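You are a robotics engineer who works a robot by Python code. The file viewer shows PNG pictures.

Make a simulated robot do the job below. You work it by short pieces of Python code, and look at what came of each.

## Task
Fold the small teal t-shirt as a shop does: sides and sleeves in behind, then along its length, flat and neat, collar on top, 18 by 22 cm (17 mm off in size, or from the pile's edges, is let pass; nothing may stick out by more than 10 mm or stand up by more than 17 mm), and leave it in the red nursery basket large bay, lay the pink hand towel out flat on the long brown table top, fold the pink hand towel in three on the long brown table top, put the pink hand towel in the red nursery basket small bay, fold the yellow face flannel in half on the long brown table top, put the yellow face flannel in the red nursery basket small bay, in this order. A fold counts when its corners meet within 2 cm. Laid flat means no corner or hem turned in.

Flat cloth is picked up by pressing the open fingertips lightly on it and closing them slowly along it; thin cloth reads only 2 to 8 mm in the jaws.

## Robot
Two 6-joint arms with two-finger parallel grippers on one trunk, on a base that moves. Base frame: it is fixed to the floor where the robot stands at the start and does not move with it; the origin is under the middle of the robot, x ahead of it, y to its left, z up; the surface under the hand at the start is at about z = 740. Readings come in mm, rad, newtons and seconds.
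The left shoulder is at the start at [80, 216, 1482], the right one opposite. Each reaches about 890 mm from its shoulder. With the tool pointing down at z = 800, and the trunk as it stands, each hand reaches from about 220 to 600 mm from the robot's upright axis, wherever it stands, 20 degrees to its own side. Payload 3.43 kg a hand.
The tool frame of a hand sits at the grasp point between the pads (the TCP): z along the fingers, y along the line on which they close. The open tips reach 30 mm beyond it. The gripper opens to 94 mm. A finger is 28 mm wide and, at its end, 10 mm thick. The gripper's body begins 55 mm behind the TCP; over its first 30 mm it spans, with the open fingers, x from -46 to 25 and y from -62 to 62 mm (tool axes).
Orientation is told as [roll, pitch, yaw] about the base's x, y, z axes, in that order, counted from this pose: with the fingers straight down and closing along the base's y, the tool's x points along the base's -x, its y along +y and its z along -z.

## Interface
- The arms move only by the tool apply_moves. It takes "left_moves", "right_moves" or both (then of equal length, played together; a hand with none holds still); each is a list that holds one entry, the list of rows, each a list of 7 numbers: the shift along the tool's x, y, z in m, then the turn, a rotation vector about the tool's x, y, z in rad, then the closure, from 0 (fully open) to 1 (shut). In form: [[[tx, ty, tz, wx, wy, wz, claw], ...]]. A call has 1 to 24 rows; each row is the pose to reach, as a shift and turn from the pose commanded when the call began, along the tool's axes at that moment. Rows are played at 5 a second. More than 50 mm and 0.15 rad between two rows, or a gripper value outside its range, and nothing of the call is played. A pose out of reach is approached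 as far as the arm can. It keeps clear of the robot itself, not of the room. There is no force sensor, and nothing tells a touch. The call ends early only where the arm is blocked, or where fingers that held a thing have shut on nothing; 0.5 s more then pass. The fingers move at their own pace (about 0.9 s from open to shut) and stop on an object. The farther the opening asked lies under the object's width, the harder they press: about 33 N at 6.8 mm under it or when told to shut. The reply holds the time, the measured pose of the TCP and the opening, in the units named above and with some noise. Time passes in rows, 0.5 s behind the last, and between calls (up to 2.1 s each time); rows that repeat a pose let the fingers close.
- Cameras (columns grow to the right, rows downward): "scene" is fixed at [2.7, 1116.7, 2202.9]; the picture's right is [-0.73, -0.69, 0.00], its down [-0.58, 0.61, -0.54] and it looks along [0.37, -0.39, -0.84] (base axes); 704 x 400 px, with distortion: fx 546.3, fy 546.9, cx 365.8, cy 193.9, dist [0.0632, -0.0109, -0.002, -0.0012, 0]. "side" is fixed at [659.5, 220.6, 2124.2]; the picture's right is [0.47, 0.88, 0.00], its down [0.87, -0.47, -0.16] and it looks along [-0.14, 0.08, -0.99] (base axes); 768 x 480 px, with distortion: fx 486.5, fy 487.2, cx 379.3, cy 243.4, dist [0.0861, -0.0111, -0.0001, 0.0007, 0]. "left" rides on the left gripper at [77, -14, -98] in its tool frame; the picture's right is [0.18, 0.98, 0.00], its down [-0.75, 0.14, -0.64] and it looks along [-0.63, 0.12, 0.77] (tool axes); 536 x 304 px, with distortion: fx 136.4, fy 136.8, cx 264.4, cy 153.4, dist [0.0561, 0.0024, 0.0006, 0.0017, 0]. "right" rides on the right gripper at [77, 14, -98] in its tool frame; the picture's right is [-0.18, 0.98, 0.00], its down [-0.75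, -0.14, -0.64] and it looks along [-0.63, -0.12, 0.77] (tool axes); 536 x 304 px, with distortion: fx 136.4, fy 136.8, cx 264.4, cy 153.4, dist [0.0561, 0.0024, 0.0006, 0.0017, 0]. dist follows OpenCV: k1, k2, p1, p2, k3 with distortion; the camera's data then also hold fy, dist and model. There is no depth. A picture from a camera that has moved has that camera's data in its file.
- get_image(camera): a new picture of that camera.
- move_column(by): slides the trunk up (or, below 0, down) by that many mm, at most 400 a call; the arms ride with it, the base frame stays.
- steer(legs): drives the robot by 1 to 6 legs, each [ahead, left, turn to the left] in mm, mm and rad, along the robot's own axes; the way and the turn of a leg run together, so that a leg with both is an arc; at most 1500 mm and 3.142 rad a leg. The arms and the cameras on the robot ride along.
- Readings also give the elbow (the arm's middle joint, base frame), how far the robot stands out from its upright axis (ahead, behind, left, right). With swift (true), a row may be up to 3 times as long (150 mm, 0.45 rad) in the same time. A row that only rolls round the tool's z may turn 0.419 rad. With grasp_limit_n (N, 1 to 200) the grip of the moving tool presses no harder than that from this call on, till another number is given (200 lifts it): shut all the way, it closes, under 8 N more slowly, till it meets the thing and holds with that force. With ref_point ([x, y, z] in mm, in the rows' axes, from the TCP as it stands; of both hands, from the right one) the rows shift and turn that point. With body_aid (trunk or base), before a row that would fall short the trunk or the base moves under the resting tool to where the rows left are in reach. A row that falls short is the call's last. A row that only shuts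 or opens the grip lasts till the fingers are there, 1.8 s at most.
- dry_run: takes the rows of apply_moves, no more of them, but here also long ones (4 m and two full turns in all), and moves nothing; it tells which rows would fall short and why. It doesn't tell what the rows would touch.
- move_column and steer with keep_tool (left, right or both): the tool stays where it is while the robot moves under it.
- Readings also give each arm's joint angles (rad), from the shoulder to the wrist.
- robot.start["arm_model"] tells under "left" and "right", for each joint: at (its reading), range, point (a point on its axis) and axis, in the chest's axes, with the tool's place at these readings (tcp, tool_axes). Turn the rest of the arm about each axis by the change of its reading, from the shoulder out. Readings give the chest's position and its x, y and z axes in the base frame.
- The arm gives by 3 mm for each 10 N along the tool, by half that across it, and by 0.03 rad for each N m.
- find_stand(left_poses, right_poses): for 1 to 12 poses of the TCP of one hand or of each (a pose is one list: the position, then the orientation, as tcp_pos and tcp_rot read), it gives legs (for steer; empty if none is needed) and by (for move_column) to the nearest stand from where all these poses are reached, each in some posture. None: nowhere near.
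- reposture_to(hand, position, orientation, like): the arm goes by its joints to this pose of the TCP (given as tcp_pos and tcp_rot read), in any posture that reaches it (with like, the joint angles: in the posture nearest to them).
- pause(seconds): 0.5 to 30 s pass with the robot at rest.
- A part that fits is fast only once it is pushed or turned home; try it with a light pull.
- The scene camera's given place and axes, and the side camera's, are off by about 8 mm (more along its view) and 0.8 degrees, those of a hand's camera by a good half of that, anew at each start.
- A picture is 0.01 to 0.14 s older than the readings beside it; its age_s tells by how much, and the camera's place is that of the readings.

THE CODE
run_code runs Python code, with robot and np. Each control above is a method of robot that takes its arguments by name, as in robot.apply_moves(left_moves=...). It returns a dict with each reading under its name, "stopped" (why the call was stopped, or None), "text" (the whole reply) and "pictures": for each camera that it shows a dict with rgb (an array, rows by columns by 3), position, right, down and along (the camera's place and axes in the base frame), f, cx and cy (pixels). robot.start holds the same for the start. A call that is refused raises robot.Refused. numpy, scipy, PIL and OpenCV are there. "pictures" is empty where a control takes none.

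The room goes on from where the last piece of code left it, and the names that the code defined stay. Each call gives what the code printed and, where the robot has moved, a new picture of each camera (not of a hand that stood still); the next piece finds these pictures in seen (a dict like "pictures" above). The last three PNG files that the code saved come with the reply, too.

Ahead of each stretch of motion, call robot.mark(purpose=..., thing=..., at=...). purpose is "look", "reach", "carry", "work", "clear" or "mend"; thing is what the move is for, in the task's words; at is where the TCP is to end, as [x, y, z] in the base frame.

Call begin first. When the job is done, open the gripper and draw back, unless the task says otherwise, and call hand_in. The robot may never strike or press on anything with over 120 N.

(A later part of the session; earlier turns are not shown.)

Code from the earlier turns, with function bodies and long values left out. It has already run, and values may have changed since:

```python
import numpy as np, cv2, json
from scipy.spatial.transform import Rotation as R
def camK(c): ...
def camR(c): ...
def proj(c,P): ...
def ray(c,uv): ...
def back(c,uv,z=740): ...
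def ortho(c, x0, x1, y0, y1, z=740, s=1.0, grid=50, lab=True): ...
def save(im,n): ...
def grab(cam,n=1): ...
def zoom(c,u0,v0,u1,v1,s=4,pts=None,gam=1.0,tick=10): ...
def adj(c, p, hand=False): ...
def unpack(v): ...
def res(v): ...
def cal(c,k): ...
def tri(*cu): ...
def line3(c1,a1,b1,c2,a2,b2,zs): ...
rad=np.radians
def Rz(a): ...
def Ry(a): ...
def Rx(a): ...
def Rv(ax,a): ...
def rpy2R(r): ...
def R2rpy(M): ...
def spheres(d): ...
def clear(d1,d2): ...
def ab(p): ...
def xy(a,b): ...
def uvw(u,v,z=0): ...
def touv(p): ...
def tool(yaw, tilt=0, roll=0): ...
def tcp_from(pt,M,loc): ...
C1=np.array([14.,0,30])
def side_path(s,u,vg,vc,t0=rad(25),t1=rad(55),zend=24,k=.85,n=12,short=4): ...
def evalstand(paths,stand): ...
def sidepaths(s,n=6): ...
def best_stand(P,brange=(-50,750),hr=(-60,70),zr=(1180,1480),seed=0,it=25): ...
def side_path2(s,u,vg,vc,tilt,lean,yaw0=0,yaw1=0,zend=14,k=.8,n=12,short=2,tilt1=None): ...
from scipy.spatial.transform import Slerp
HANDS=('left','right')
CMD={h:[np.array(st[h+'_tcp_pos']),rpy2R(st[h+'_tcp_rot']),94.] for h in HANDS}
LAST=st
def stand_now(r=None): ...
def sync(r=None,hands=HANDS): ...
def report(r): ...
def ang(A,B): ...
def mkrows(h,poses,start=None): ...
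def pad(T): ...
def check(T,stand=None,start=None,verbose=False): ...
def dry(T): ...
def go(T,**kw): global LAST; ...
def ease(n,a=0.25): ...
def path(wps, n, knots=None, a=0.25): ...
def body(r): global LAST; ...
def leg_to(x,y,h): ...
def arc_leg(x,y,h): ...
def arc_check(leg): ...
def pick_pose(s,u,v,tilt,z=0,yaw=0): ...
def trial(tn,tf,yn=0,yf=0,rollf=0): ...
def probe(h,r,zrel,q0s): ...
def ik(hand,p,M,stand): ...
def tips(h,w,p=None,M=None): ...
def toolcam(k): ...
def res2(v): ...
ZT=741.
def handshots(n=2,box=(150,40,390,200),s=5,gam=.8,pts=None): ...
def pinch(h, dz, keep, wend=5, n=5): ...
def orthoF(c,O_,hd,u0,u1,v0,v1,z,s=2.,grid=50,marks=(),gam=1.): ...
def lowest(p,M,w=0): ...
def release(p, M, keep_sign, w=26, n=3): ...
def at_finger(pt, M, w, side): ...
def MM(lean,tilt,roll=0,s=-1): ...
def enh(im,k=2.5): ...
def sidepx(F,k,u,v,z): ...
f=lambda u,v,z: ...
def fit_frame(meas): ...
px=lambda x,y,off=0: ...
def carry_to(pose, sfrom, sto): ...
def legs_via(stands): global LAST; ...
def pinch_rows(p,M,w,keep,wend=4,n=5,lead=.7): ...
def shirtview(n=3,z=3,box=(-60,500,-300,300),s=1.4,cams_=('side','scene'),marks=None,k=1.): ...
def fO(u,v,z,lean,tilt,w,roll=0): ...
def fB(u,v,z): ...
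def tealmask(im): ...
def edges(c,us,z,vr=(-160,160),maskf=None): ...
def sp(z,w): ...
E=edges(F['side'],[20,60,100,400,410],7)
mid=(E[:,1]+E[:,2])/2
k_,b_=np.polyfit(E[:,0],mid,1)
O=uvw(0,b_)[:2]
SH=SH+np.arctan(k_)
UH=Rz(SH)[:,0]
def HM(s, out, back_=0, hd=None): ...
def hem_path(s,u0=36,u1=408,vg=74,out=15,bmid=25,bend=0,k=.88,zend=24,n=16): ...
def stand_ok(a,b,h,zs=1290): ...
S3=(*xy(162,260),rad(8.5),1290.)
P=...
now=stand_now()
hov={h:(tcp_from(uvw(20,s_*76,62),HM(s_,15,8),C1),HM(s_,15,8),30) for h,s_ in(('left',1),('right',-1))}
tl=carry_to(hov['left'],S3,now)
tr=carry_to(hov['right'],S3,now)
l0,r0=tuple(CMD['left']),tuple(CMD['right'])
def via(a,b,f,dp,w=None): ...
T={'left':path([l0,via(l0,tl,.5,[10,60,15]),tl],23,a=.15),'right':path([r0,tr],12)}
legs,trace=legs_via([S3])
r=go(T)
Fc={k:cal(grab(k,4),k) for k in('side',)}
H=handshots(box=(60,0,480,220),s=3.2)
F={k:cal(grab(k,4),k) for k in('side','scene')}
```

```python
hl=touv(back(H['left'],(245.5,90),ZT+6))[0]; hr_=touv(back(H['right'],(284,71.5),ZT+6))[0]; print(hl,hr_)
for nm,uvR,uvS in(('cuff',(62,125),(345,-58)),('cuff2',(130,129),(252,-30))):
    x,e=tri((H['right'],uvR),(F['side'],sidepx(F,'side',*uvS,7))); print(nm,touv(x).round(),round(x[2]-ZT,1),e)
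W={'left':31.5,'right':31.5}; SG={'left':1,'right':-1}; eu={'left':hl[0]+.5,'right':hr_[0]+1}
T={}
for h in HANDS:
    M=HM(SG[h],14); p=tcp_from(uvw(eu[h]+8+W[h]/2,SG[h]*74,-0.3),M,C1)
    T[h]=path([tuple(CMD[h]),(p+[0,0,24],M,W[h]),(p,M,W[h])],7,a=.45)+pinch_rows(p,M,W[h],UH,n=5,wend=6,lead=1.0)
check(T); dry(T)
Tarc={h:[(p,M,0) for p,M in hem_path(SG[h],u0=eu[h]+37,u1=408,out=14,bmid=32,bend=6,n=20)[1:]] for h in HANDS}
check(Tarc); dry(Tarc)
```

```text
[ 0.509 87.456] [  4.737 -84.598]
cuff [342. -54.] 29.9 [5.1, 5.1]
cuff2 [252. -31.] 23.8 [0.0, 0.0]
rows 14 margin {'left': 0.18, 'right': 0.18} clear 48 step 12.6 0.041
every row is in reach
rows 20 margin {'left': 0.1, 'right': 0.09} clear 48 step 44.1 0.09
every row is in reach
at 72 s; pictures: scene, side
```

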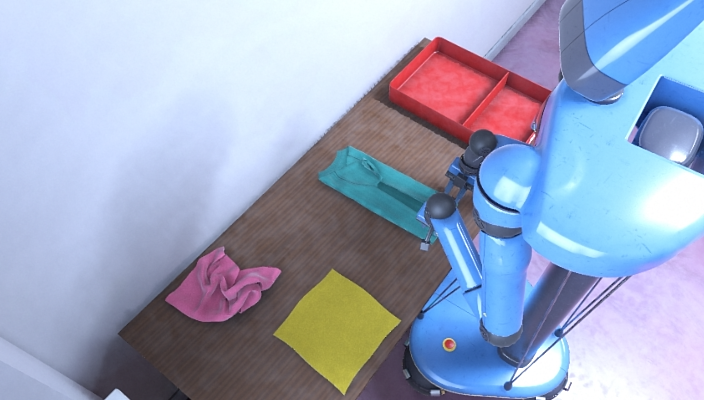

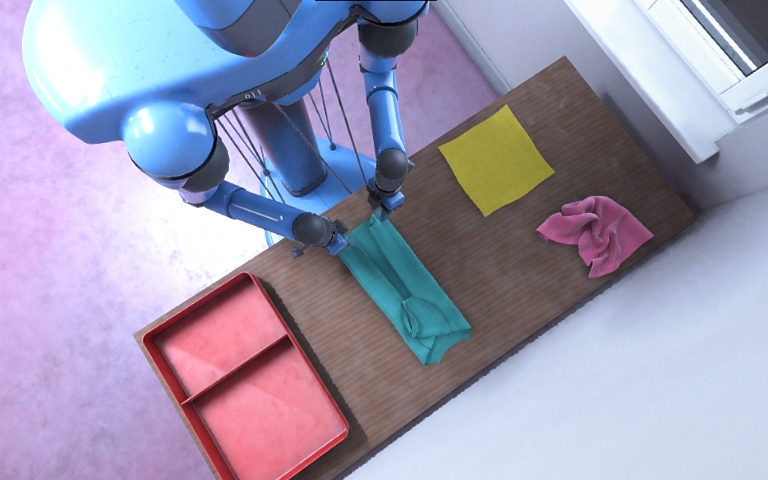

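```python
robot.mark(purpose='reach',thing='small teal t-shirt',at=[float(v) for v in T['left'][-1][0]])
r=go(T)
H=handshots()
F=shirtview(n=3,z=7,box=(-40,480,-160,160),s=2,marks=[],k=1.3)
for h in HANDS: print(h,touv(np.array(LAST[h+'_tcp_pos'])+rpy2R(LAST[h+'_tcp_rot'])@C1))
```

```text
t 79.3 stopped None stand [ 134.2    279.7      0.165 1290.2  ]
  left [409.  382.6 776.6] err [-0.5 -0.6  3.4] [-0.002 -0.    -0.003] w 7.0 q [-0.485, -0.33, 0.0, 2.142, 0.22, -1.695, -1.049]
  right [435.7 249.9 776.5] err [-0.8 -0.6  3.3] [-0.    -0.    -0.001] w 4.1 q [-0.389, -0.347, 0.0, 2.154, 0.229, -1.709, -1.138]
left [36.908 73.451]
right [ 41.381 -74.444]
at 79 s; pictures: scene, right, left, side, a.png, b.png, c.png
```

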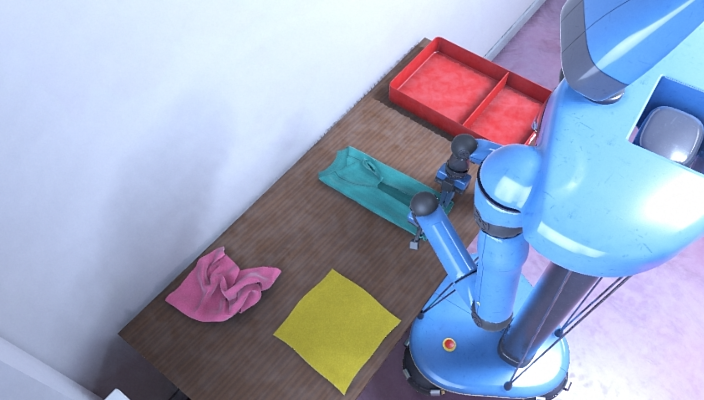

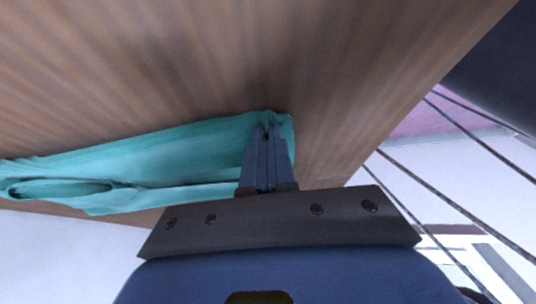

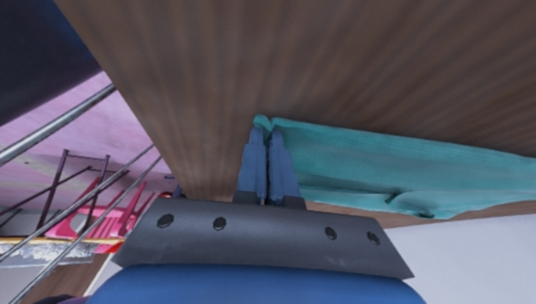

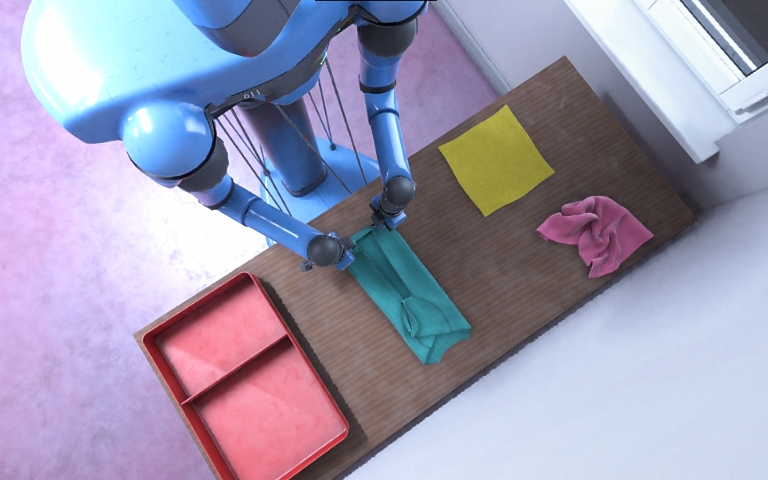

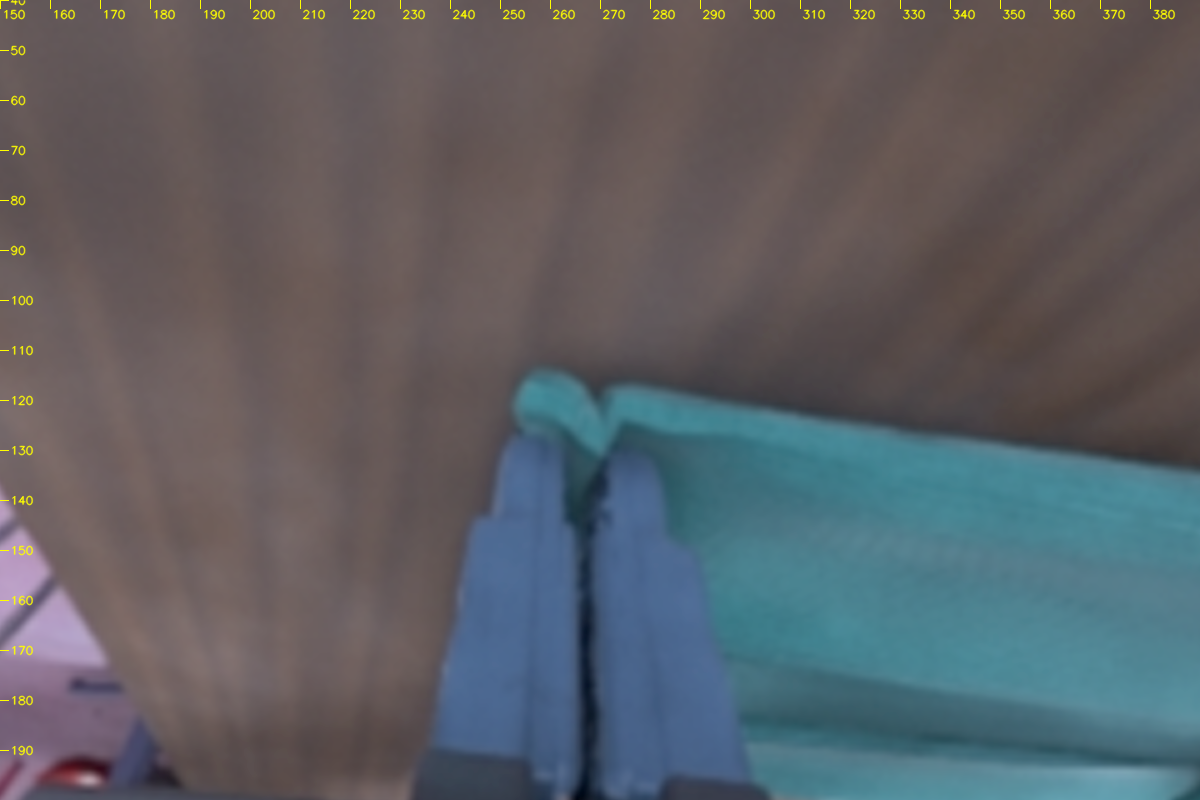

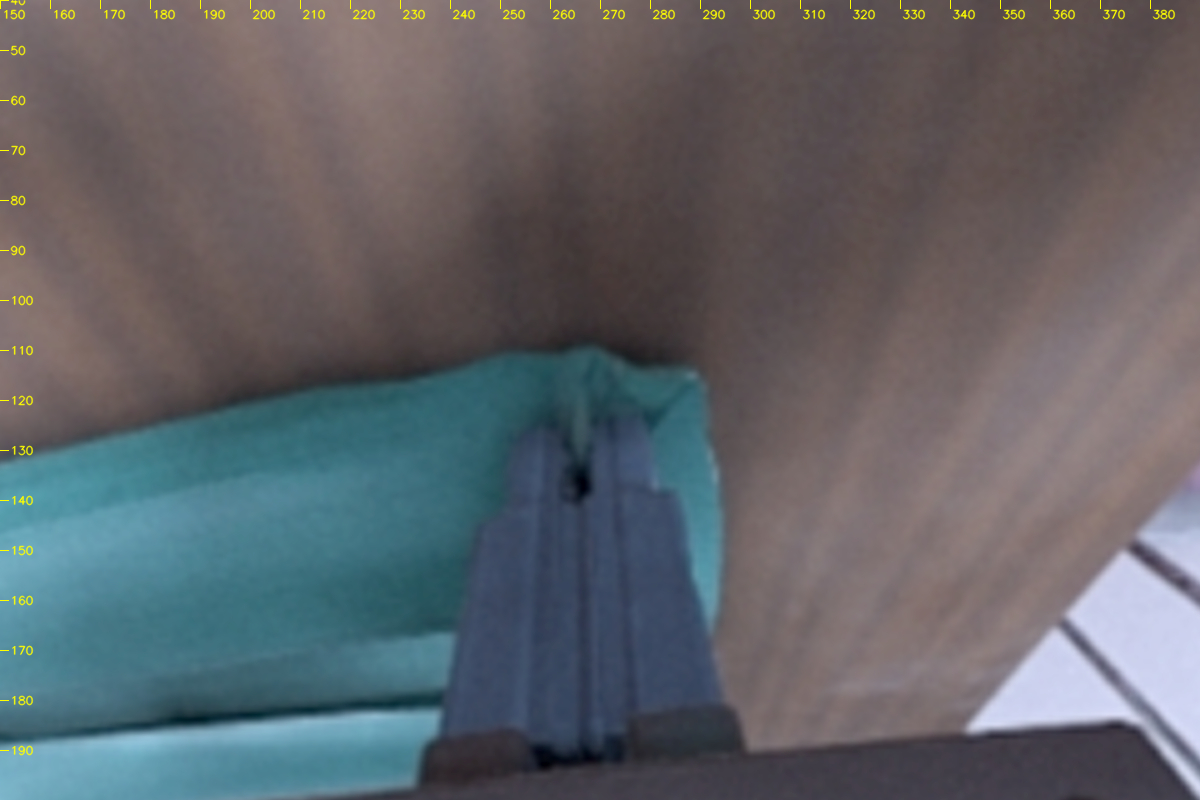

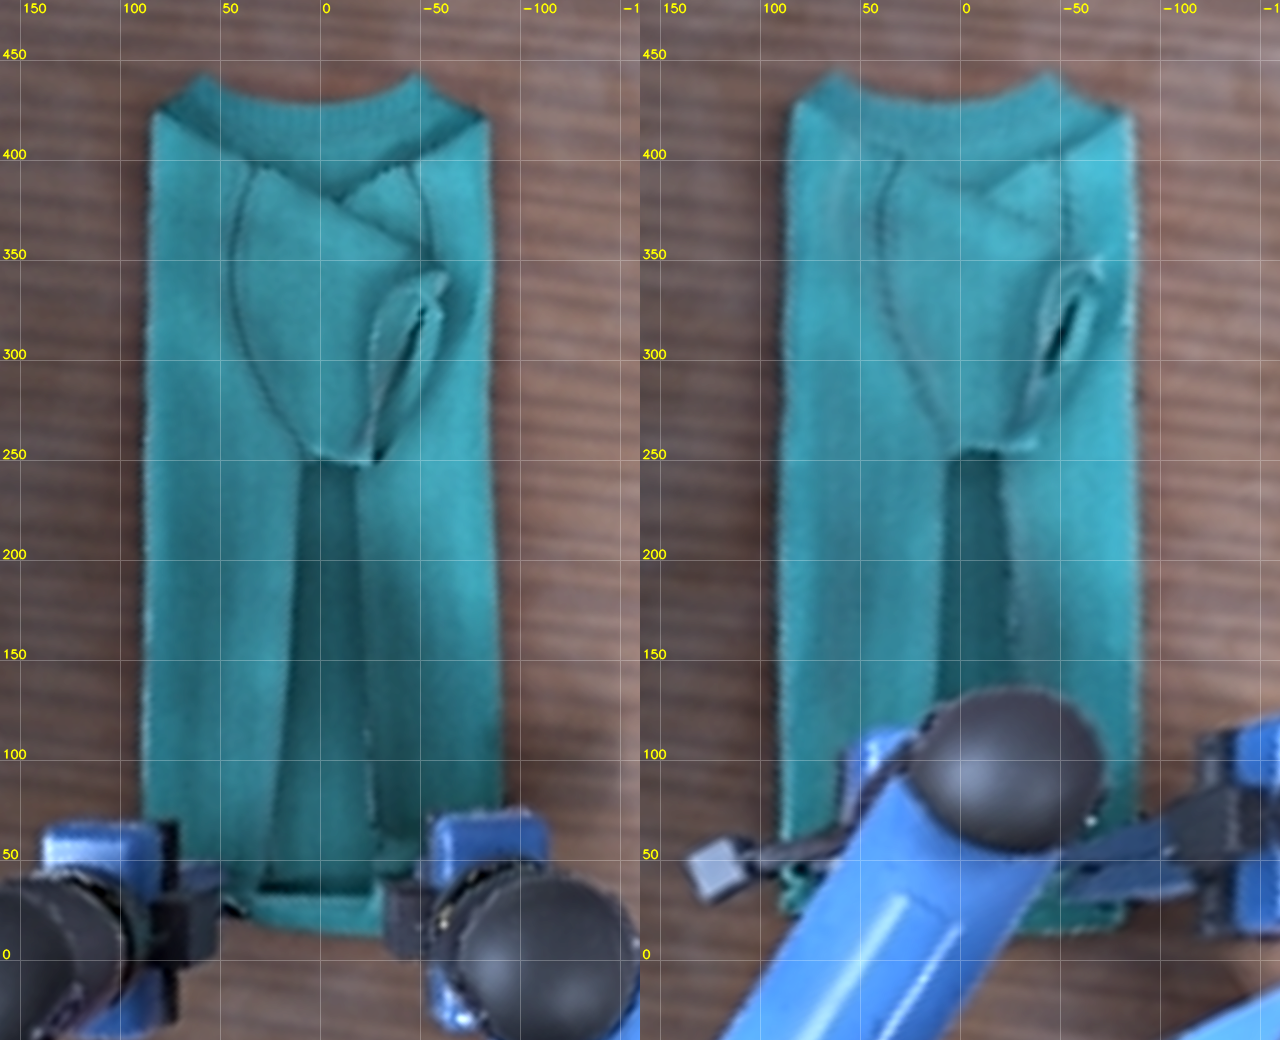

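```python
robot.mark(purpose='work',thing='small teal t-shirt',at=[float(v) for v in Tarc['left'][-1][0]])
r=go({h:Tarc[h][:15] for h in HANDS})
H=handshots(box=(60,0,480,220),s=3.2)
F=shirtview(n=3,z=7,box=(100,520,-160,160),s=2.2,marks=[],k=1.3)
```

```text
t 83.5 stopped None stand [ 135.8    280.1      0.165 1290.1  ]
  left [706.8 432.4 887.7] err [-0.1 -0.4 -0.5] [-0.003 -0.003 -0.003] w 6.1 q [-0.255, 0.271, 0.0, 1.78, 0.126, -1.531, -1.347]
  right [730.8 299.3 886.3] err [ 0.9 -0.1 -0.5] [ 0.001 -0.001  0.   ] w 3.7 q [-0.204, 0.262, 0.0, 1.789, 0.148, -1.539, -1.391]
at 84 s; pictures: scene, right, left, side, a.png, b.png, c.png
```

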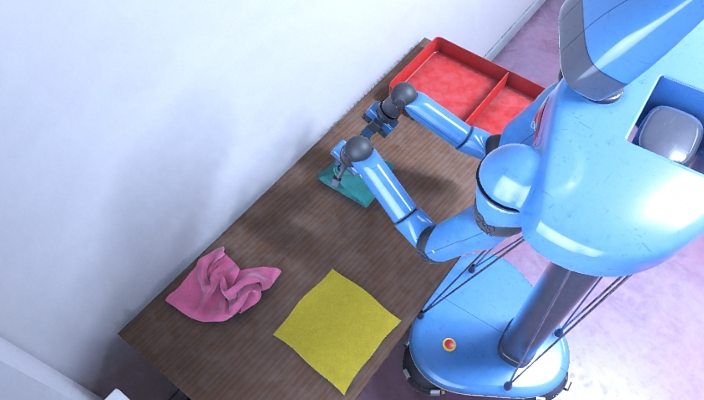

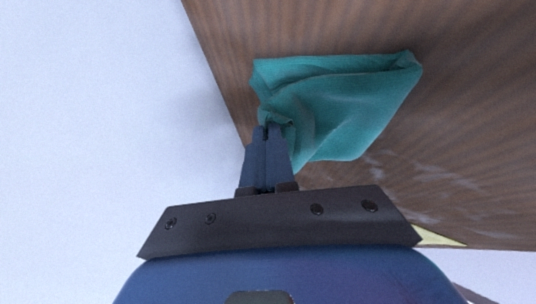

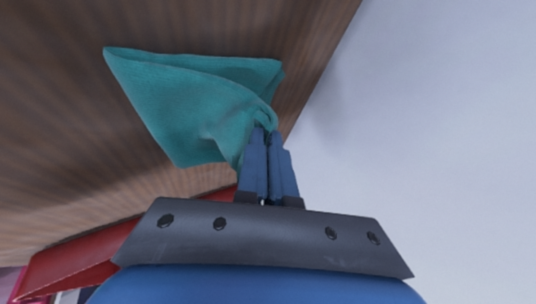

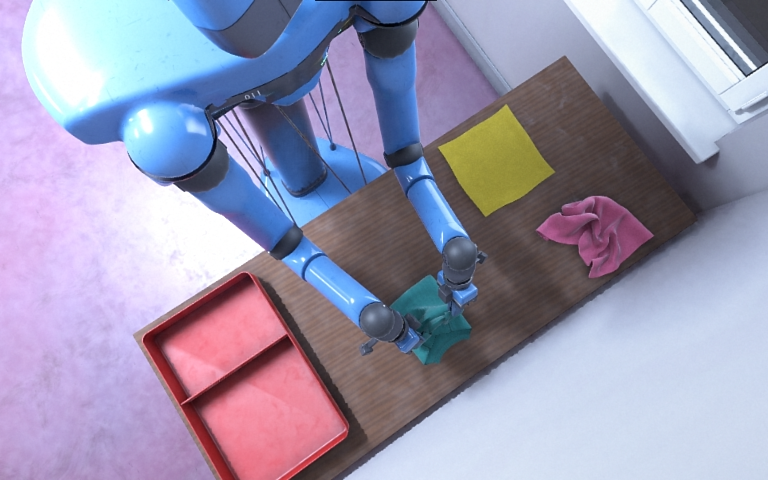

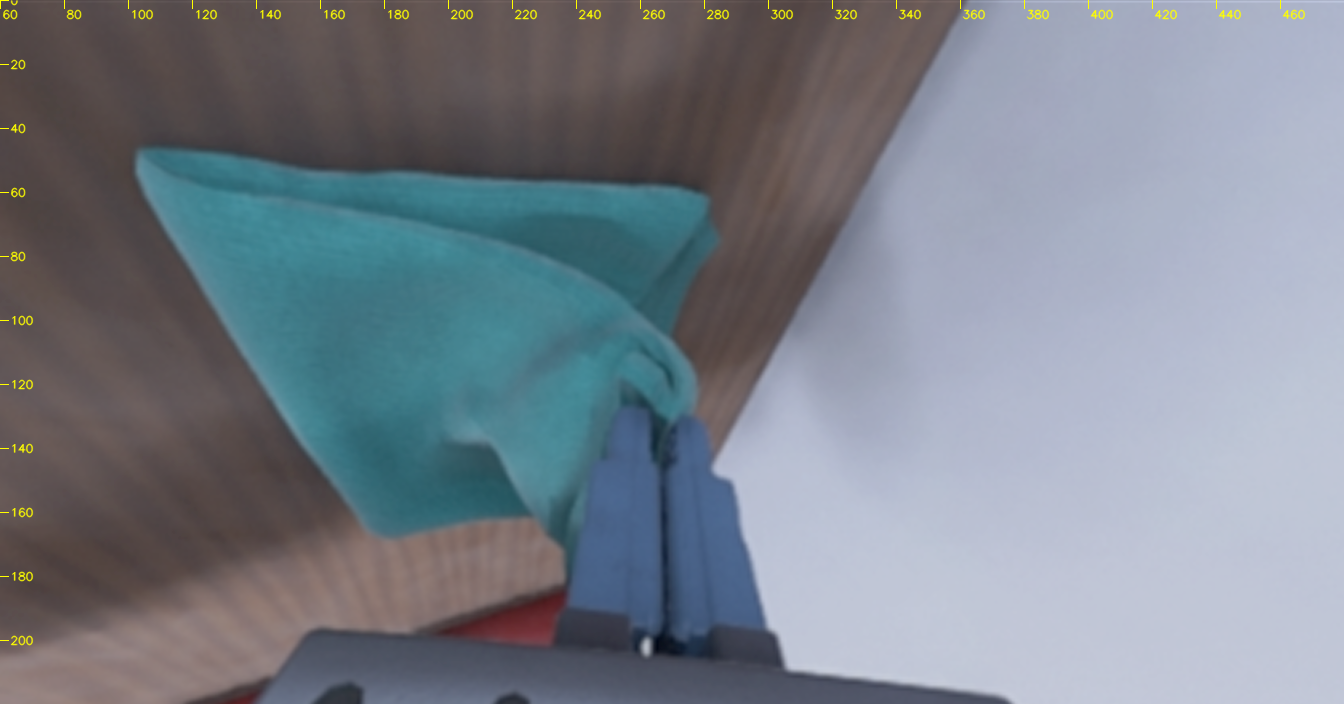

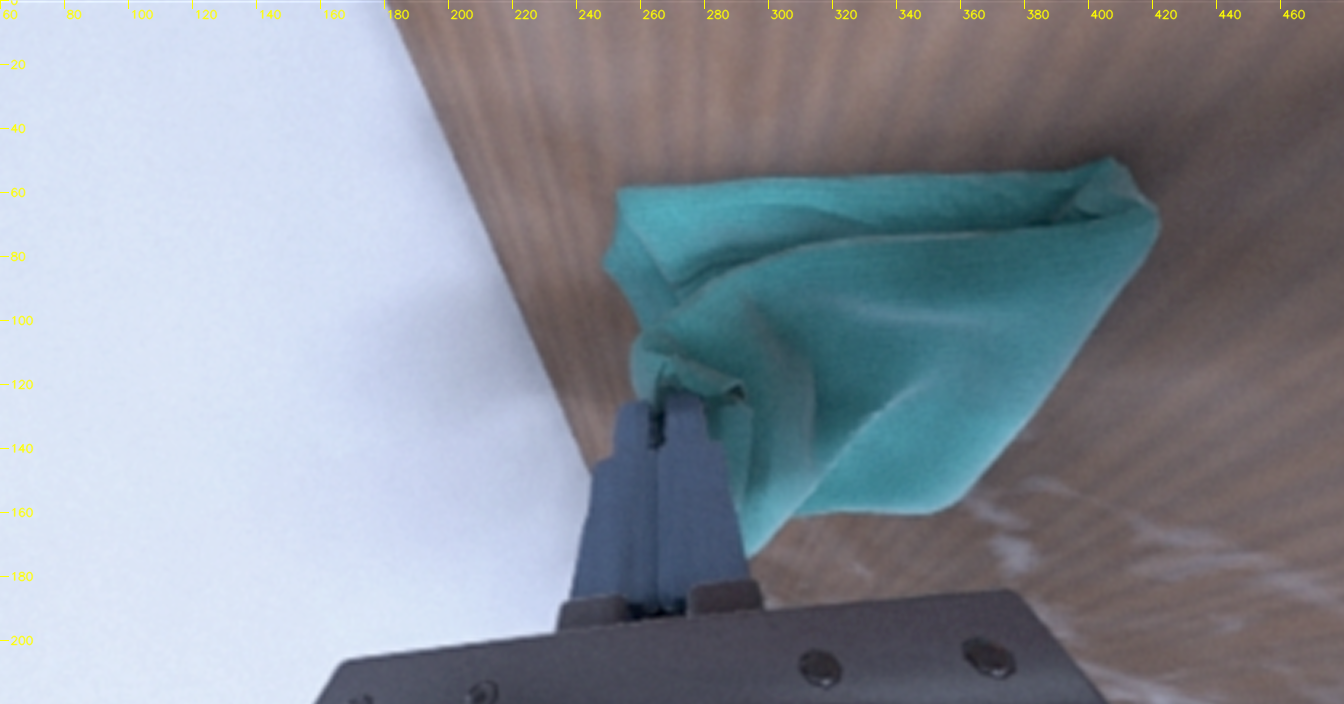

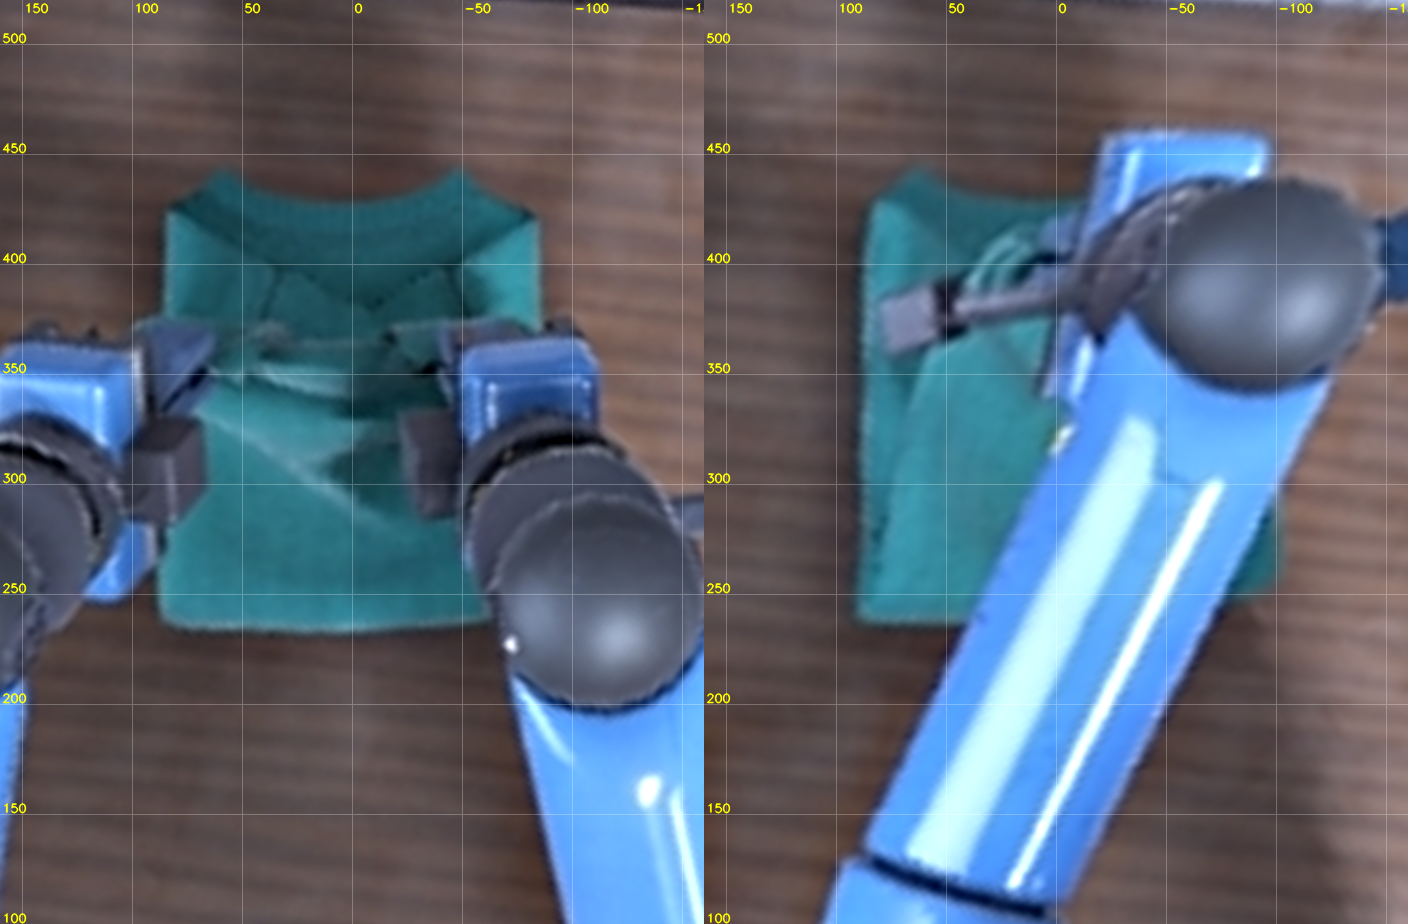

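```python
T={}
for h in HANDS:
    M=HM(SG[h],14,6); e=(tcp_from(uvw(411,SG[h]*73,25),M,C1),M,0)
    M2=HM(SG[h],14,16); m=(tcp_from(uvw(397,SG[h]*73.5,72),M2,C1),M2,0)
    T[h]=path([tuple(CMD[h]),m,e],8,a=.3)
check(T); dry(T)
robot.mark(purpose='work',thing='small teal t-shirt',at=[float(v) for v in T['left'][-1][0]])
r=go(T)
H=handshots(box=(0,0,536,200),s=2.8)
F=shirtview(n=3,z=10,box=(100,520,-160,160),s=2.2,marks=[],k=1.3)
```

```text
rows 8 margin {'left': 0.25, 'right': 0.27} clear 46 step 18.7 0.056
every row is in reach
t 85.7 stopped None stand [ 135.9    280.2      0.165 1290.2  ]
  left [775.1 442.5 797.8] err [ 0.4 -0.6 -0.5] [-0.003 -0.002  0.003] w 4.9 q [-0.195, 0.648, 0.0, 0.953, 0.223, -1.449, -1.396]
  right [797.5 311.4 798.1] err [ 0.8 -0.2 -0.2] [0.001 0.001 0.001] w 3.7 q [-0.157, 0.639, 0.0, 0.97, 0.229, -1.471, -1.436]
at 86 s; pictures: scene, right, left, side, a.png, b.png, c.png
```

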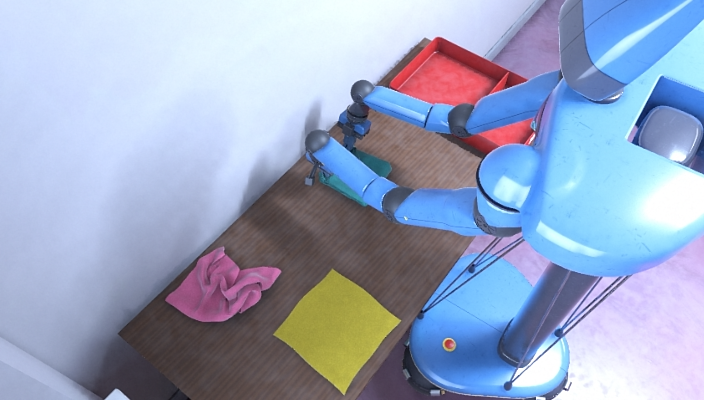

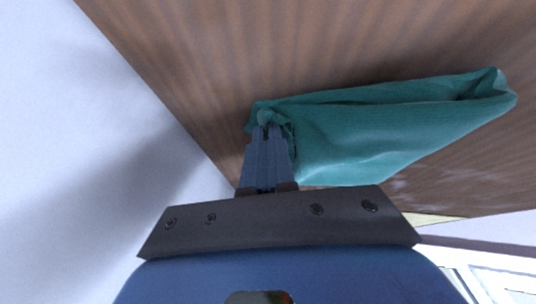

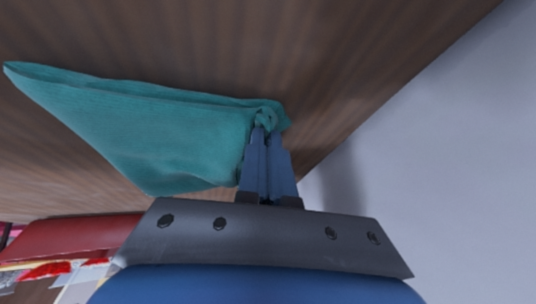

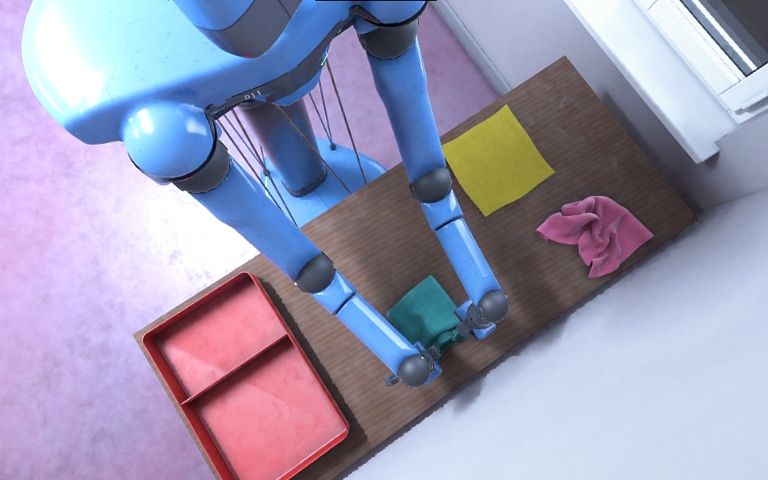

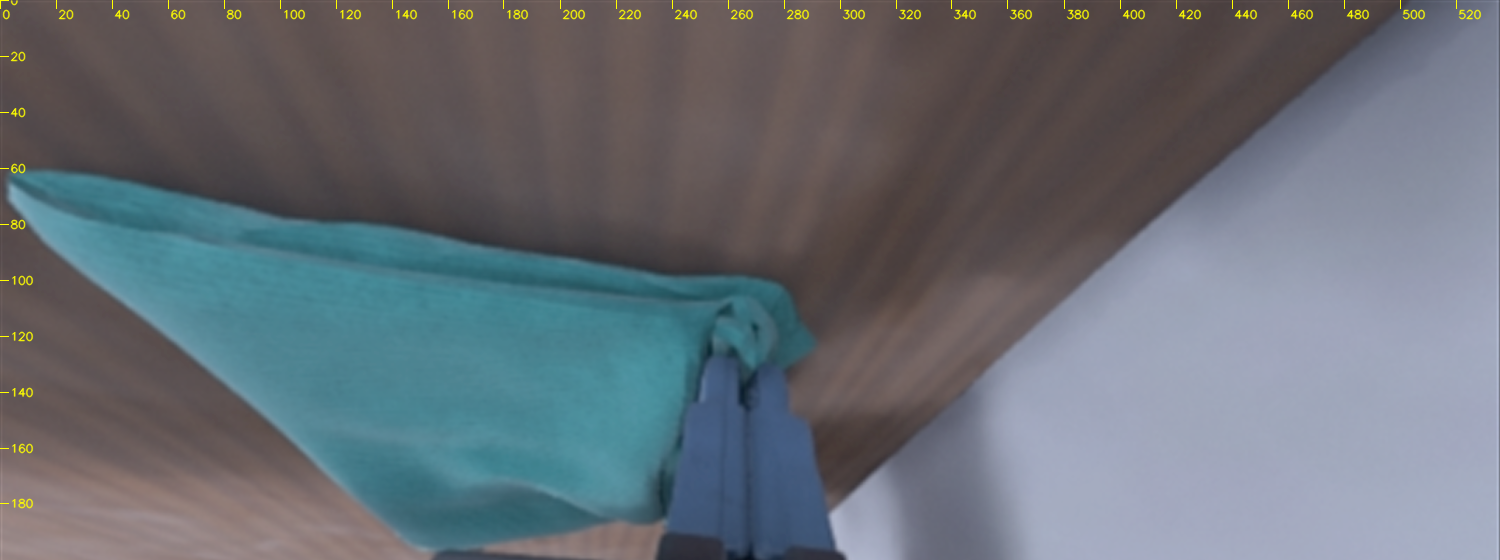

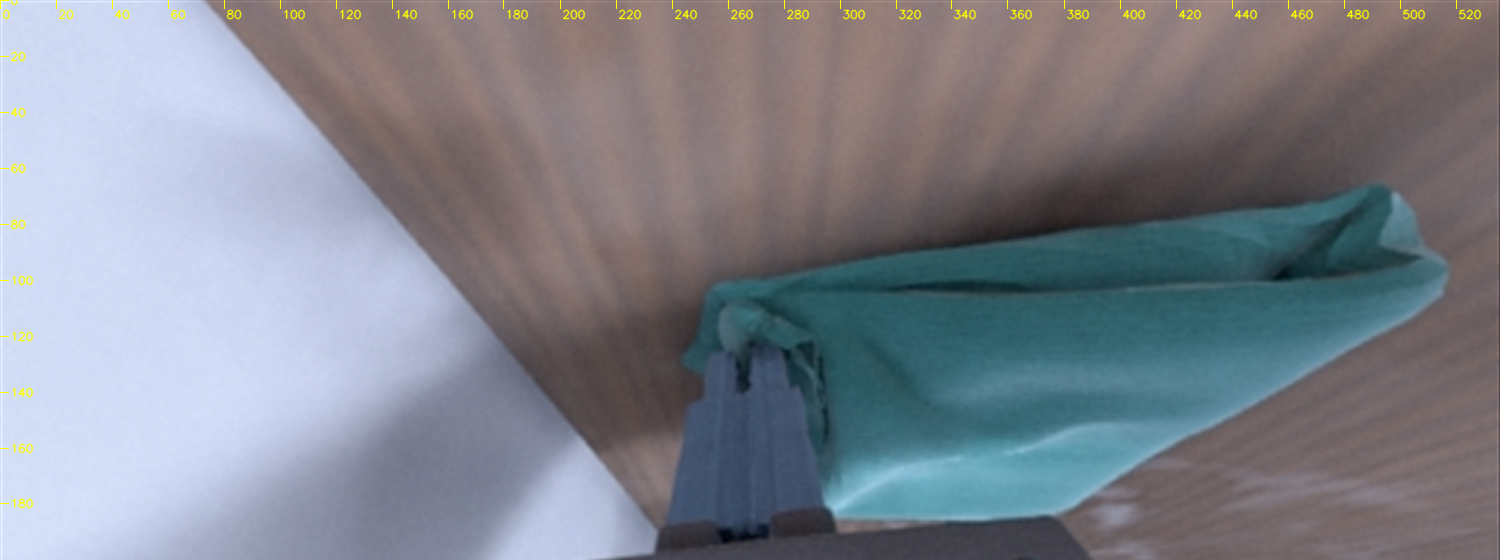

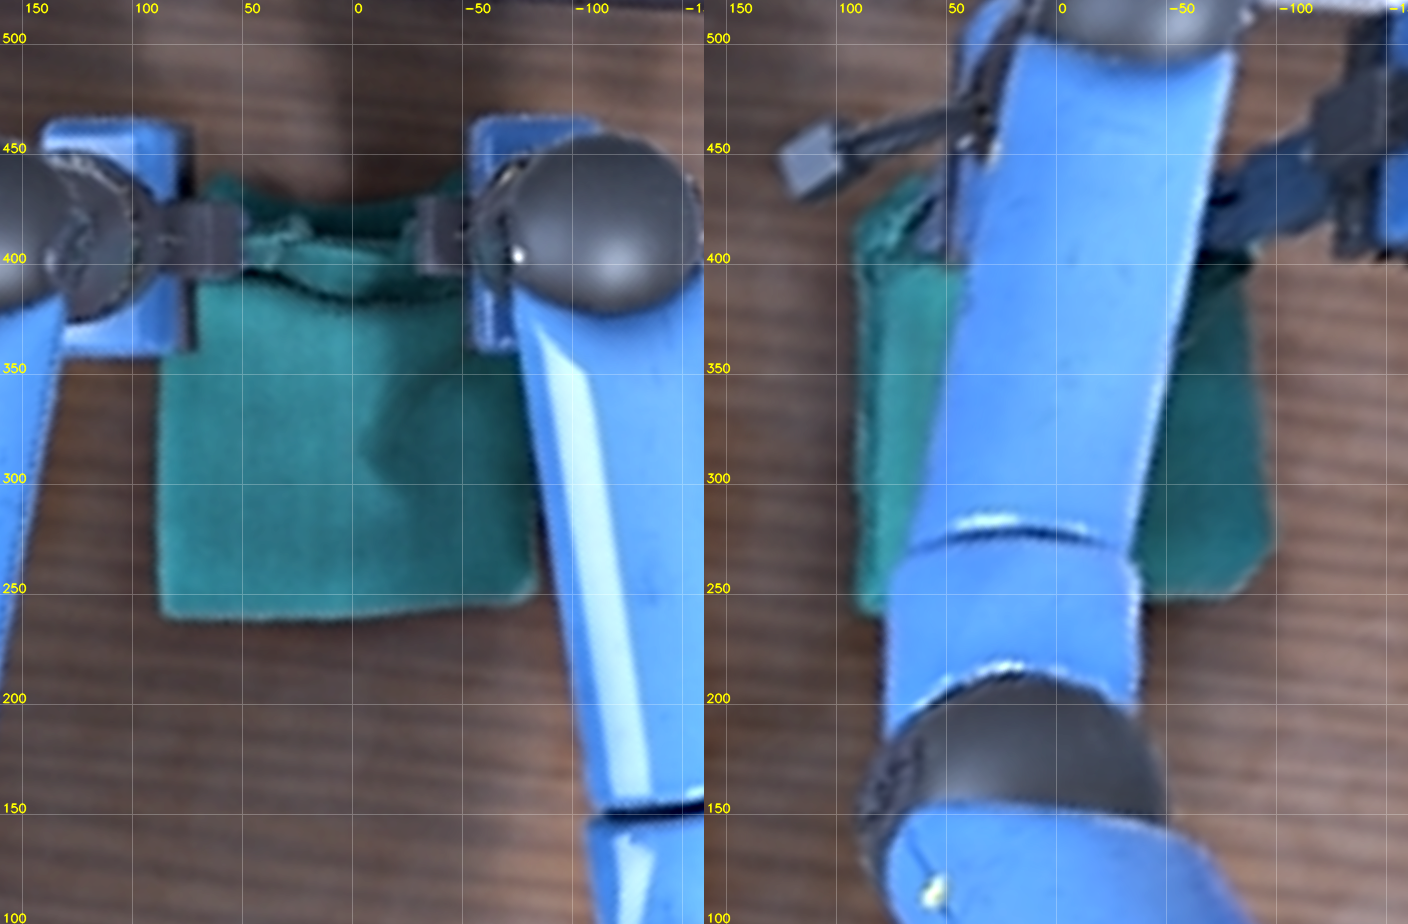

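```python
def atO(h,u,v,z,back_,w,out=14):
    M=HM(SG[h],out,back_); side=-np.sign(M[:,1]@UH)   # finger on the -u side
    return (tcp_from(uvw(u,v,z),M,[14,side*w/2,30]),M,w)
T={}
for h,ub in(('left',403),('right',400)):
    v=SG[h]*73
    a0=atO(h,ub,v,24,5,4); a0=(a0[0],a0[1],0)
    T[h]=path([tuple(CMD[h]),a0],2)+[atO(h,ub,v,24,5,w) for w in(12,22,32)]+path([atO(h,ub,v,24,5,32),atO(h,425,v-SG[h]*2,21,14,32),atO(h,452,v-SG[h]*4,17,24,32)],8,a=.2)
check(T); dry(T)
robot.mark(purpose='work',thing='small teal t-shirt',at=[float(v) for v in T['left'][-1][0]])
r=go(T)
H=handshots(box=(0,0,536,200),s=2.8)
F=shirtview(n=3,z=10,box=(100,520,-160,160),s=2.2,marks=[],k=1.3)
```

```text
rows 13 margin {'left': 0.18, 'right': 0.22} clear 38 step 5.9 0.047
every row is in reach
t 89.3 stopped None stand [ 136.3    280.1      0.165 1290.1  ]
  left [821.1 446.  793.7] err [ 0.5 -0.7 -0.5] [-0.     0.001  0.002] w 31.5 q [-0.209, 0.606, 0.0, 0.965, 0.171, -1.117, -1.45]
  right [841.6 322.7 794.1] err [ 0.4 -0.4 -0.1] [ 0.001 -0.004  0.003] w 32.3 q [-0.168, 0.586, 0.0, 0.998, 0.195, -1.136, -1.503]
at 89 s; pictures: scene, right, left, side, a.png, b.png, c.png
```

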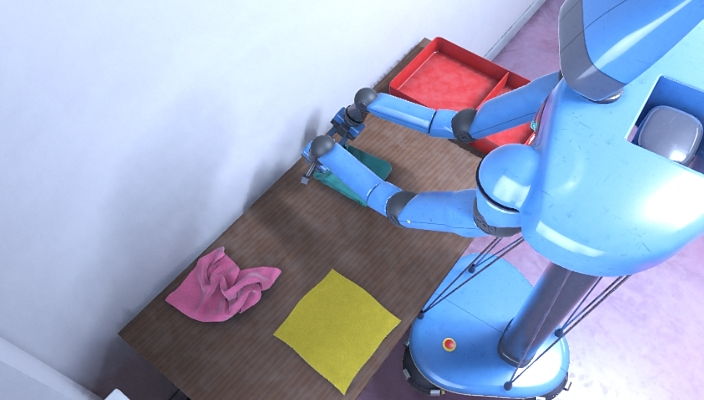

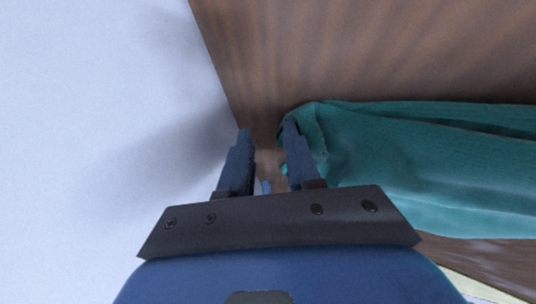

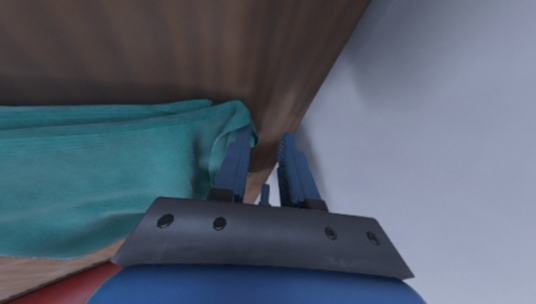

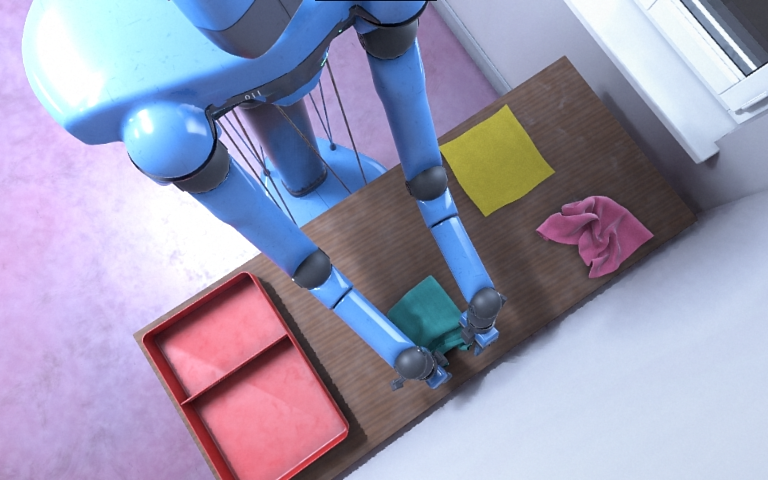

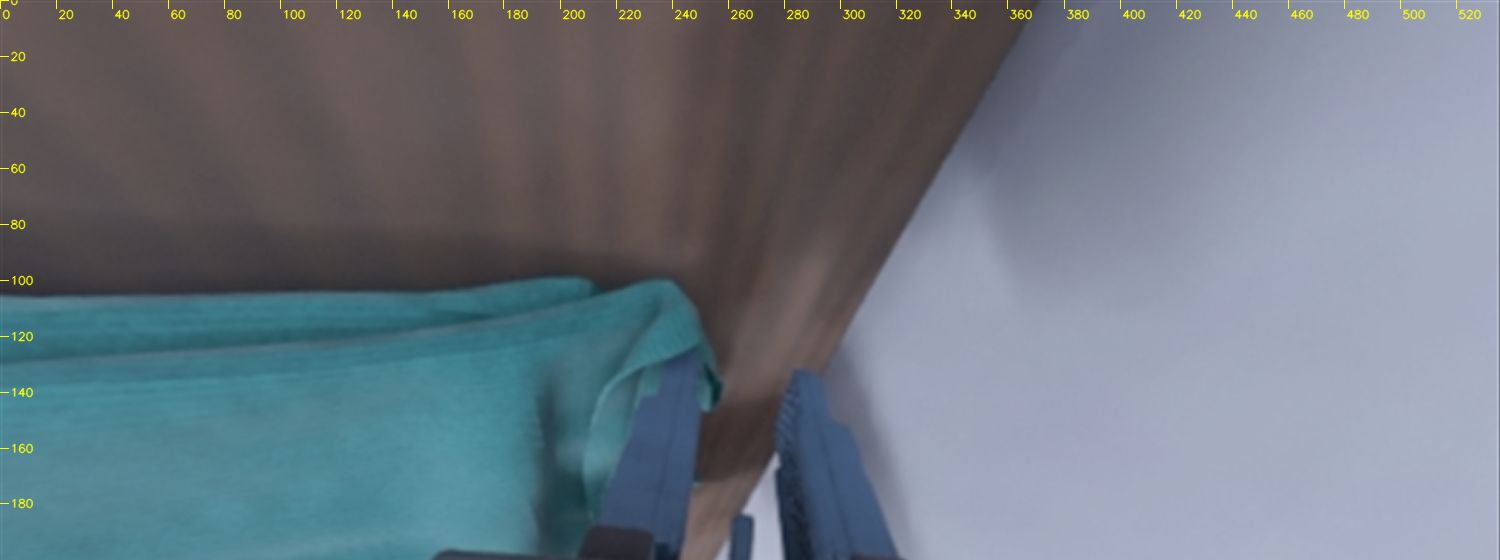

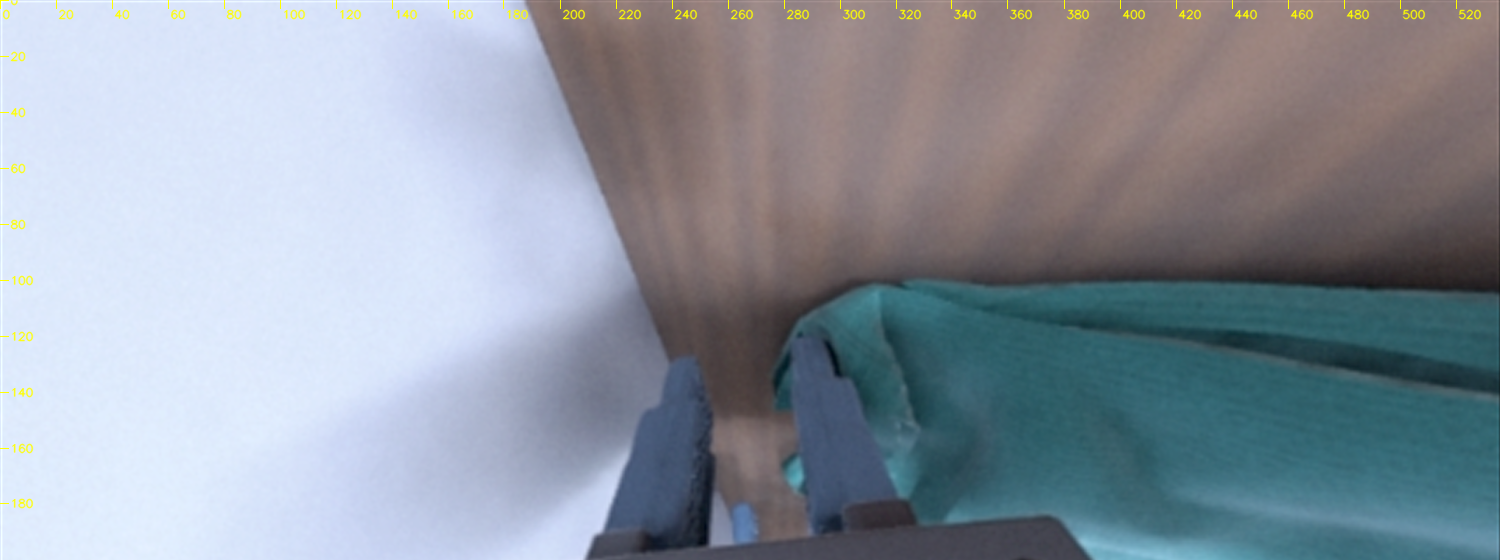

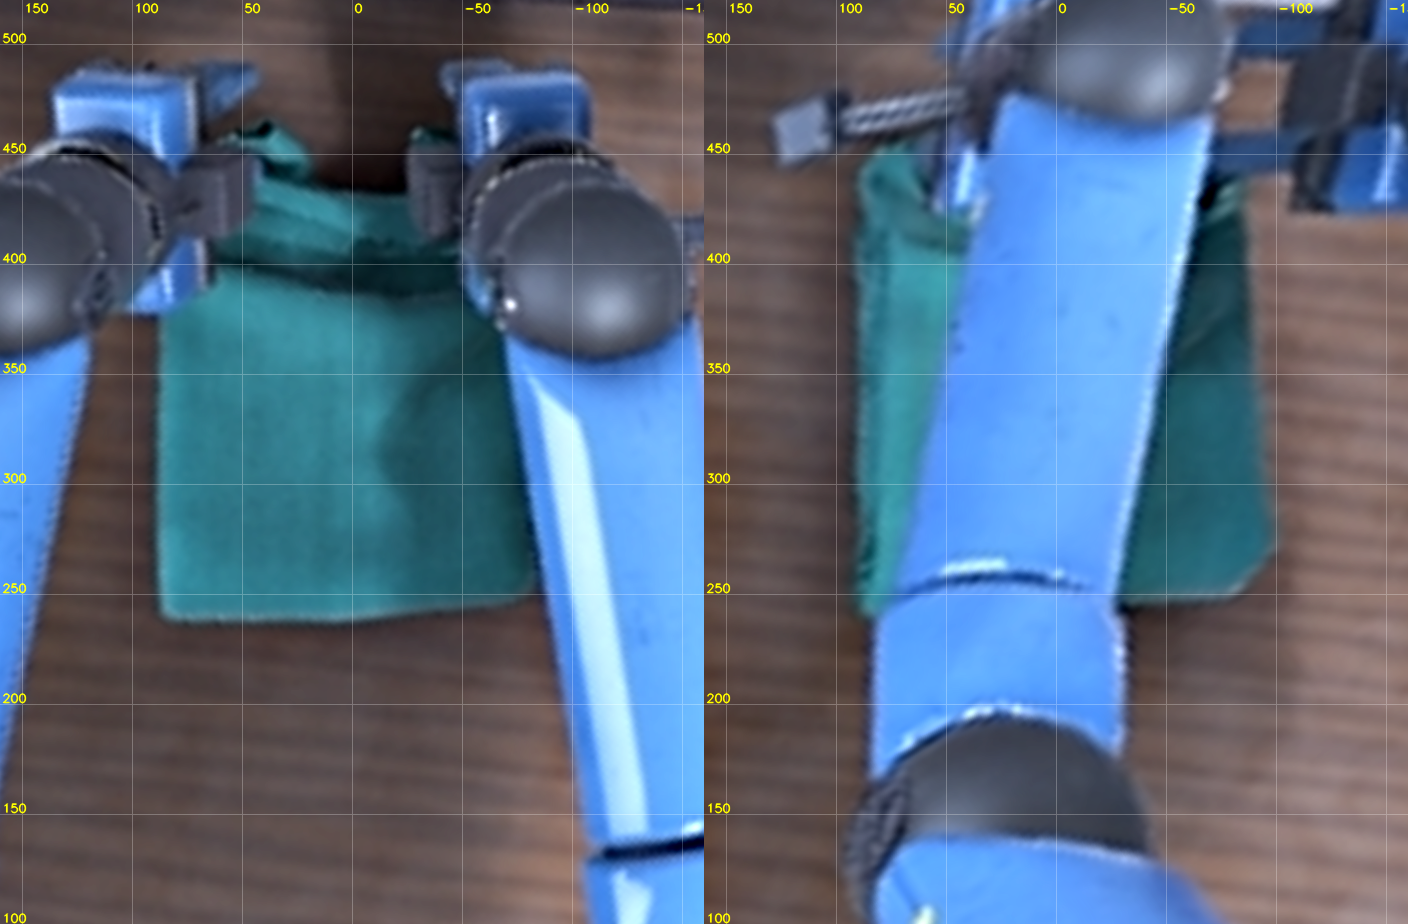

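```python
T={}
for h in HANDS:
    p,M,w=CMD[h]; M2=HM(SG[h],15,12)
    T[h]=path([tuple(CMD[h]),(p+UH*4+[0,0,42],M,w),(tcp_from(uvw(380,SG[h]*76,92),M,C1),M,36),(tcp_from(uvw(250,SG[h]*76,85),M2,C1),M2,44)],11,a=.2)
check(T)
robot.mark(purpose='reach',thing='small teal t-shirt',at=[float(v) for v in T['left'][-1][0]])
r=go(T)
H=handshots(box=(0,0,536,220),s=2.8)
F=shirtview(n=6,z=12,box=(200,500,-130,130),s=3.2,marks=[],k=1.3)
```

```text
rows 11 margin {'left': 0.23, 'right': 0.21} clear 38 step 34.0 0.045
t 92.1 stopped None stand [ 136.4    280.1      0.165 1290.1  ]
  left [612.7 418.9 857.5] err [ 0.7 -0.7 -0.4] [ 0.003  0.004 -0.004] w 44.5 q [-0.274, 0.143, 0.0, 1.911, 0.199, -1.782, -1.26]
  right [636.  280.7 858. ] err [ 0.9 -0.3  0.1] [-0.003 -0.    -0.003] w 43.4 q [-0.216, 0.127, 0.0, 1.932, 0.215, -1.794, -1.306]
at 92 s; pictures: scene, right, left, side, a.png, b.png, c.png
```

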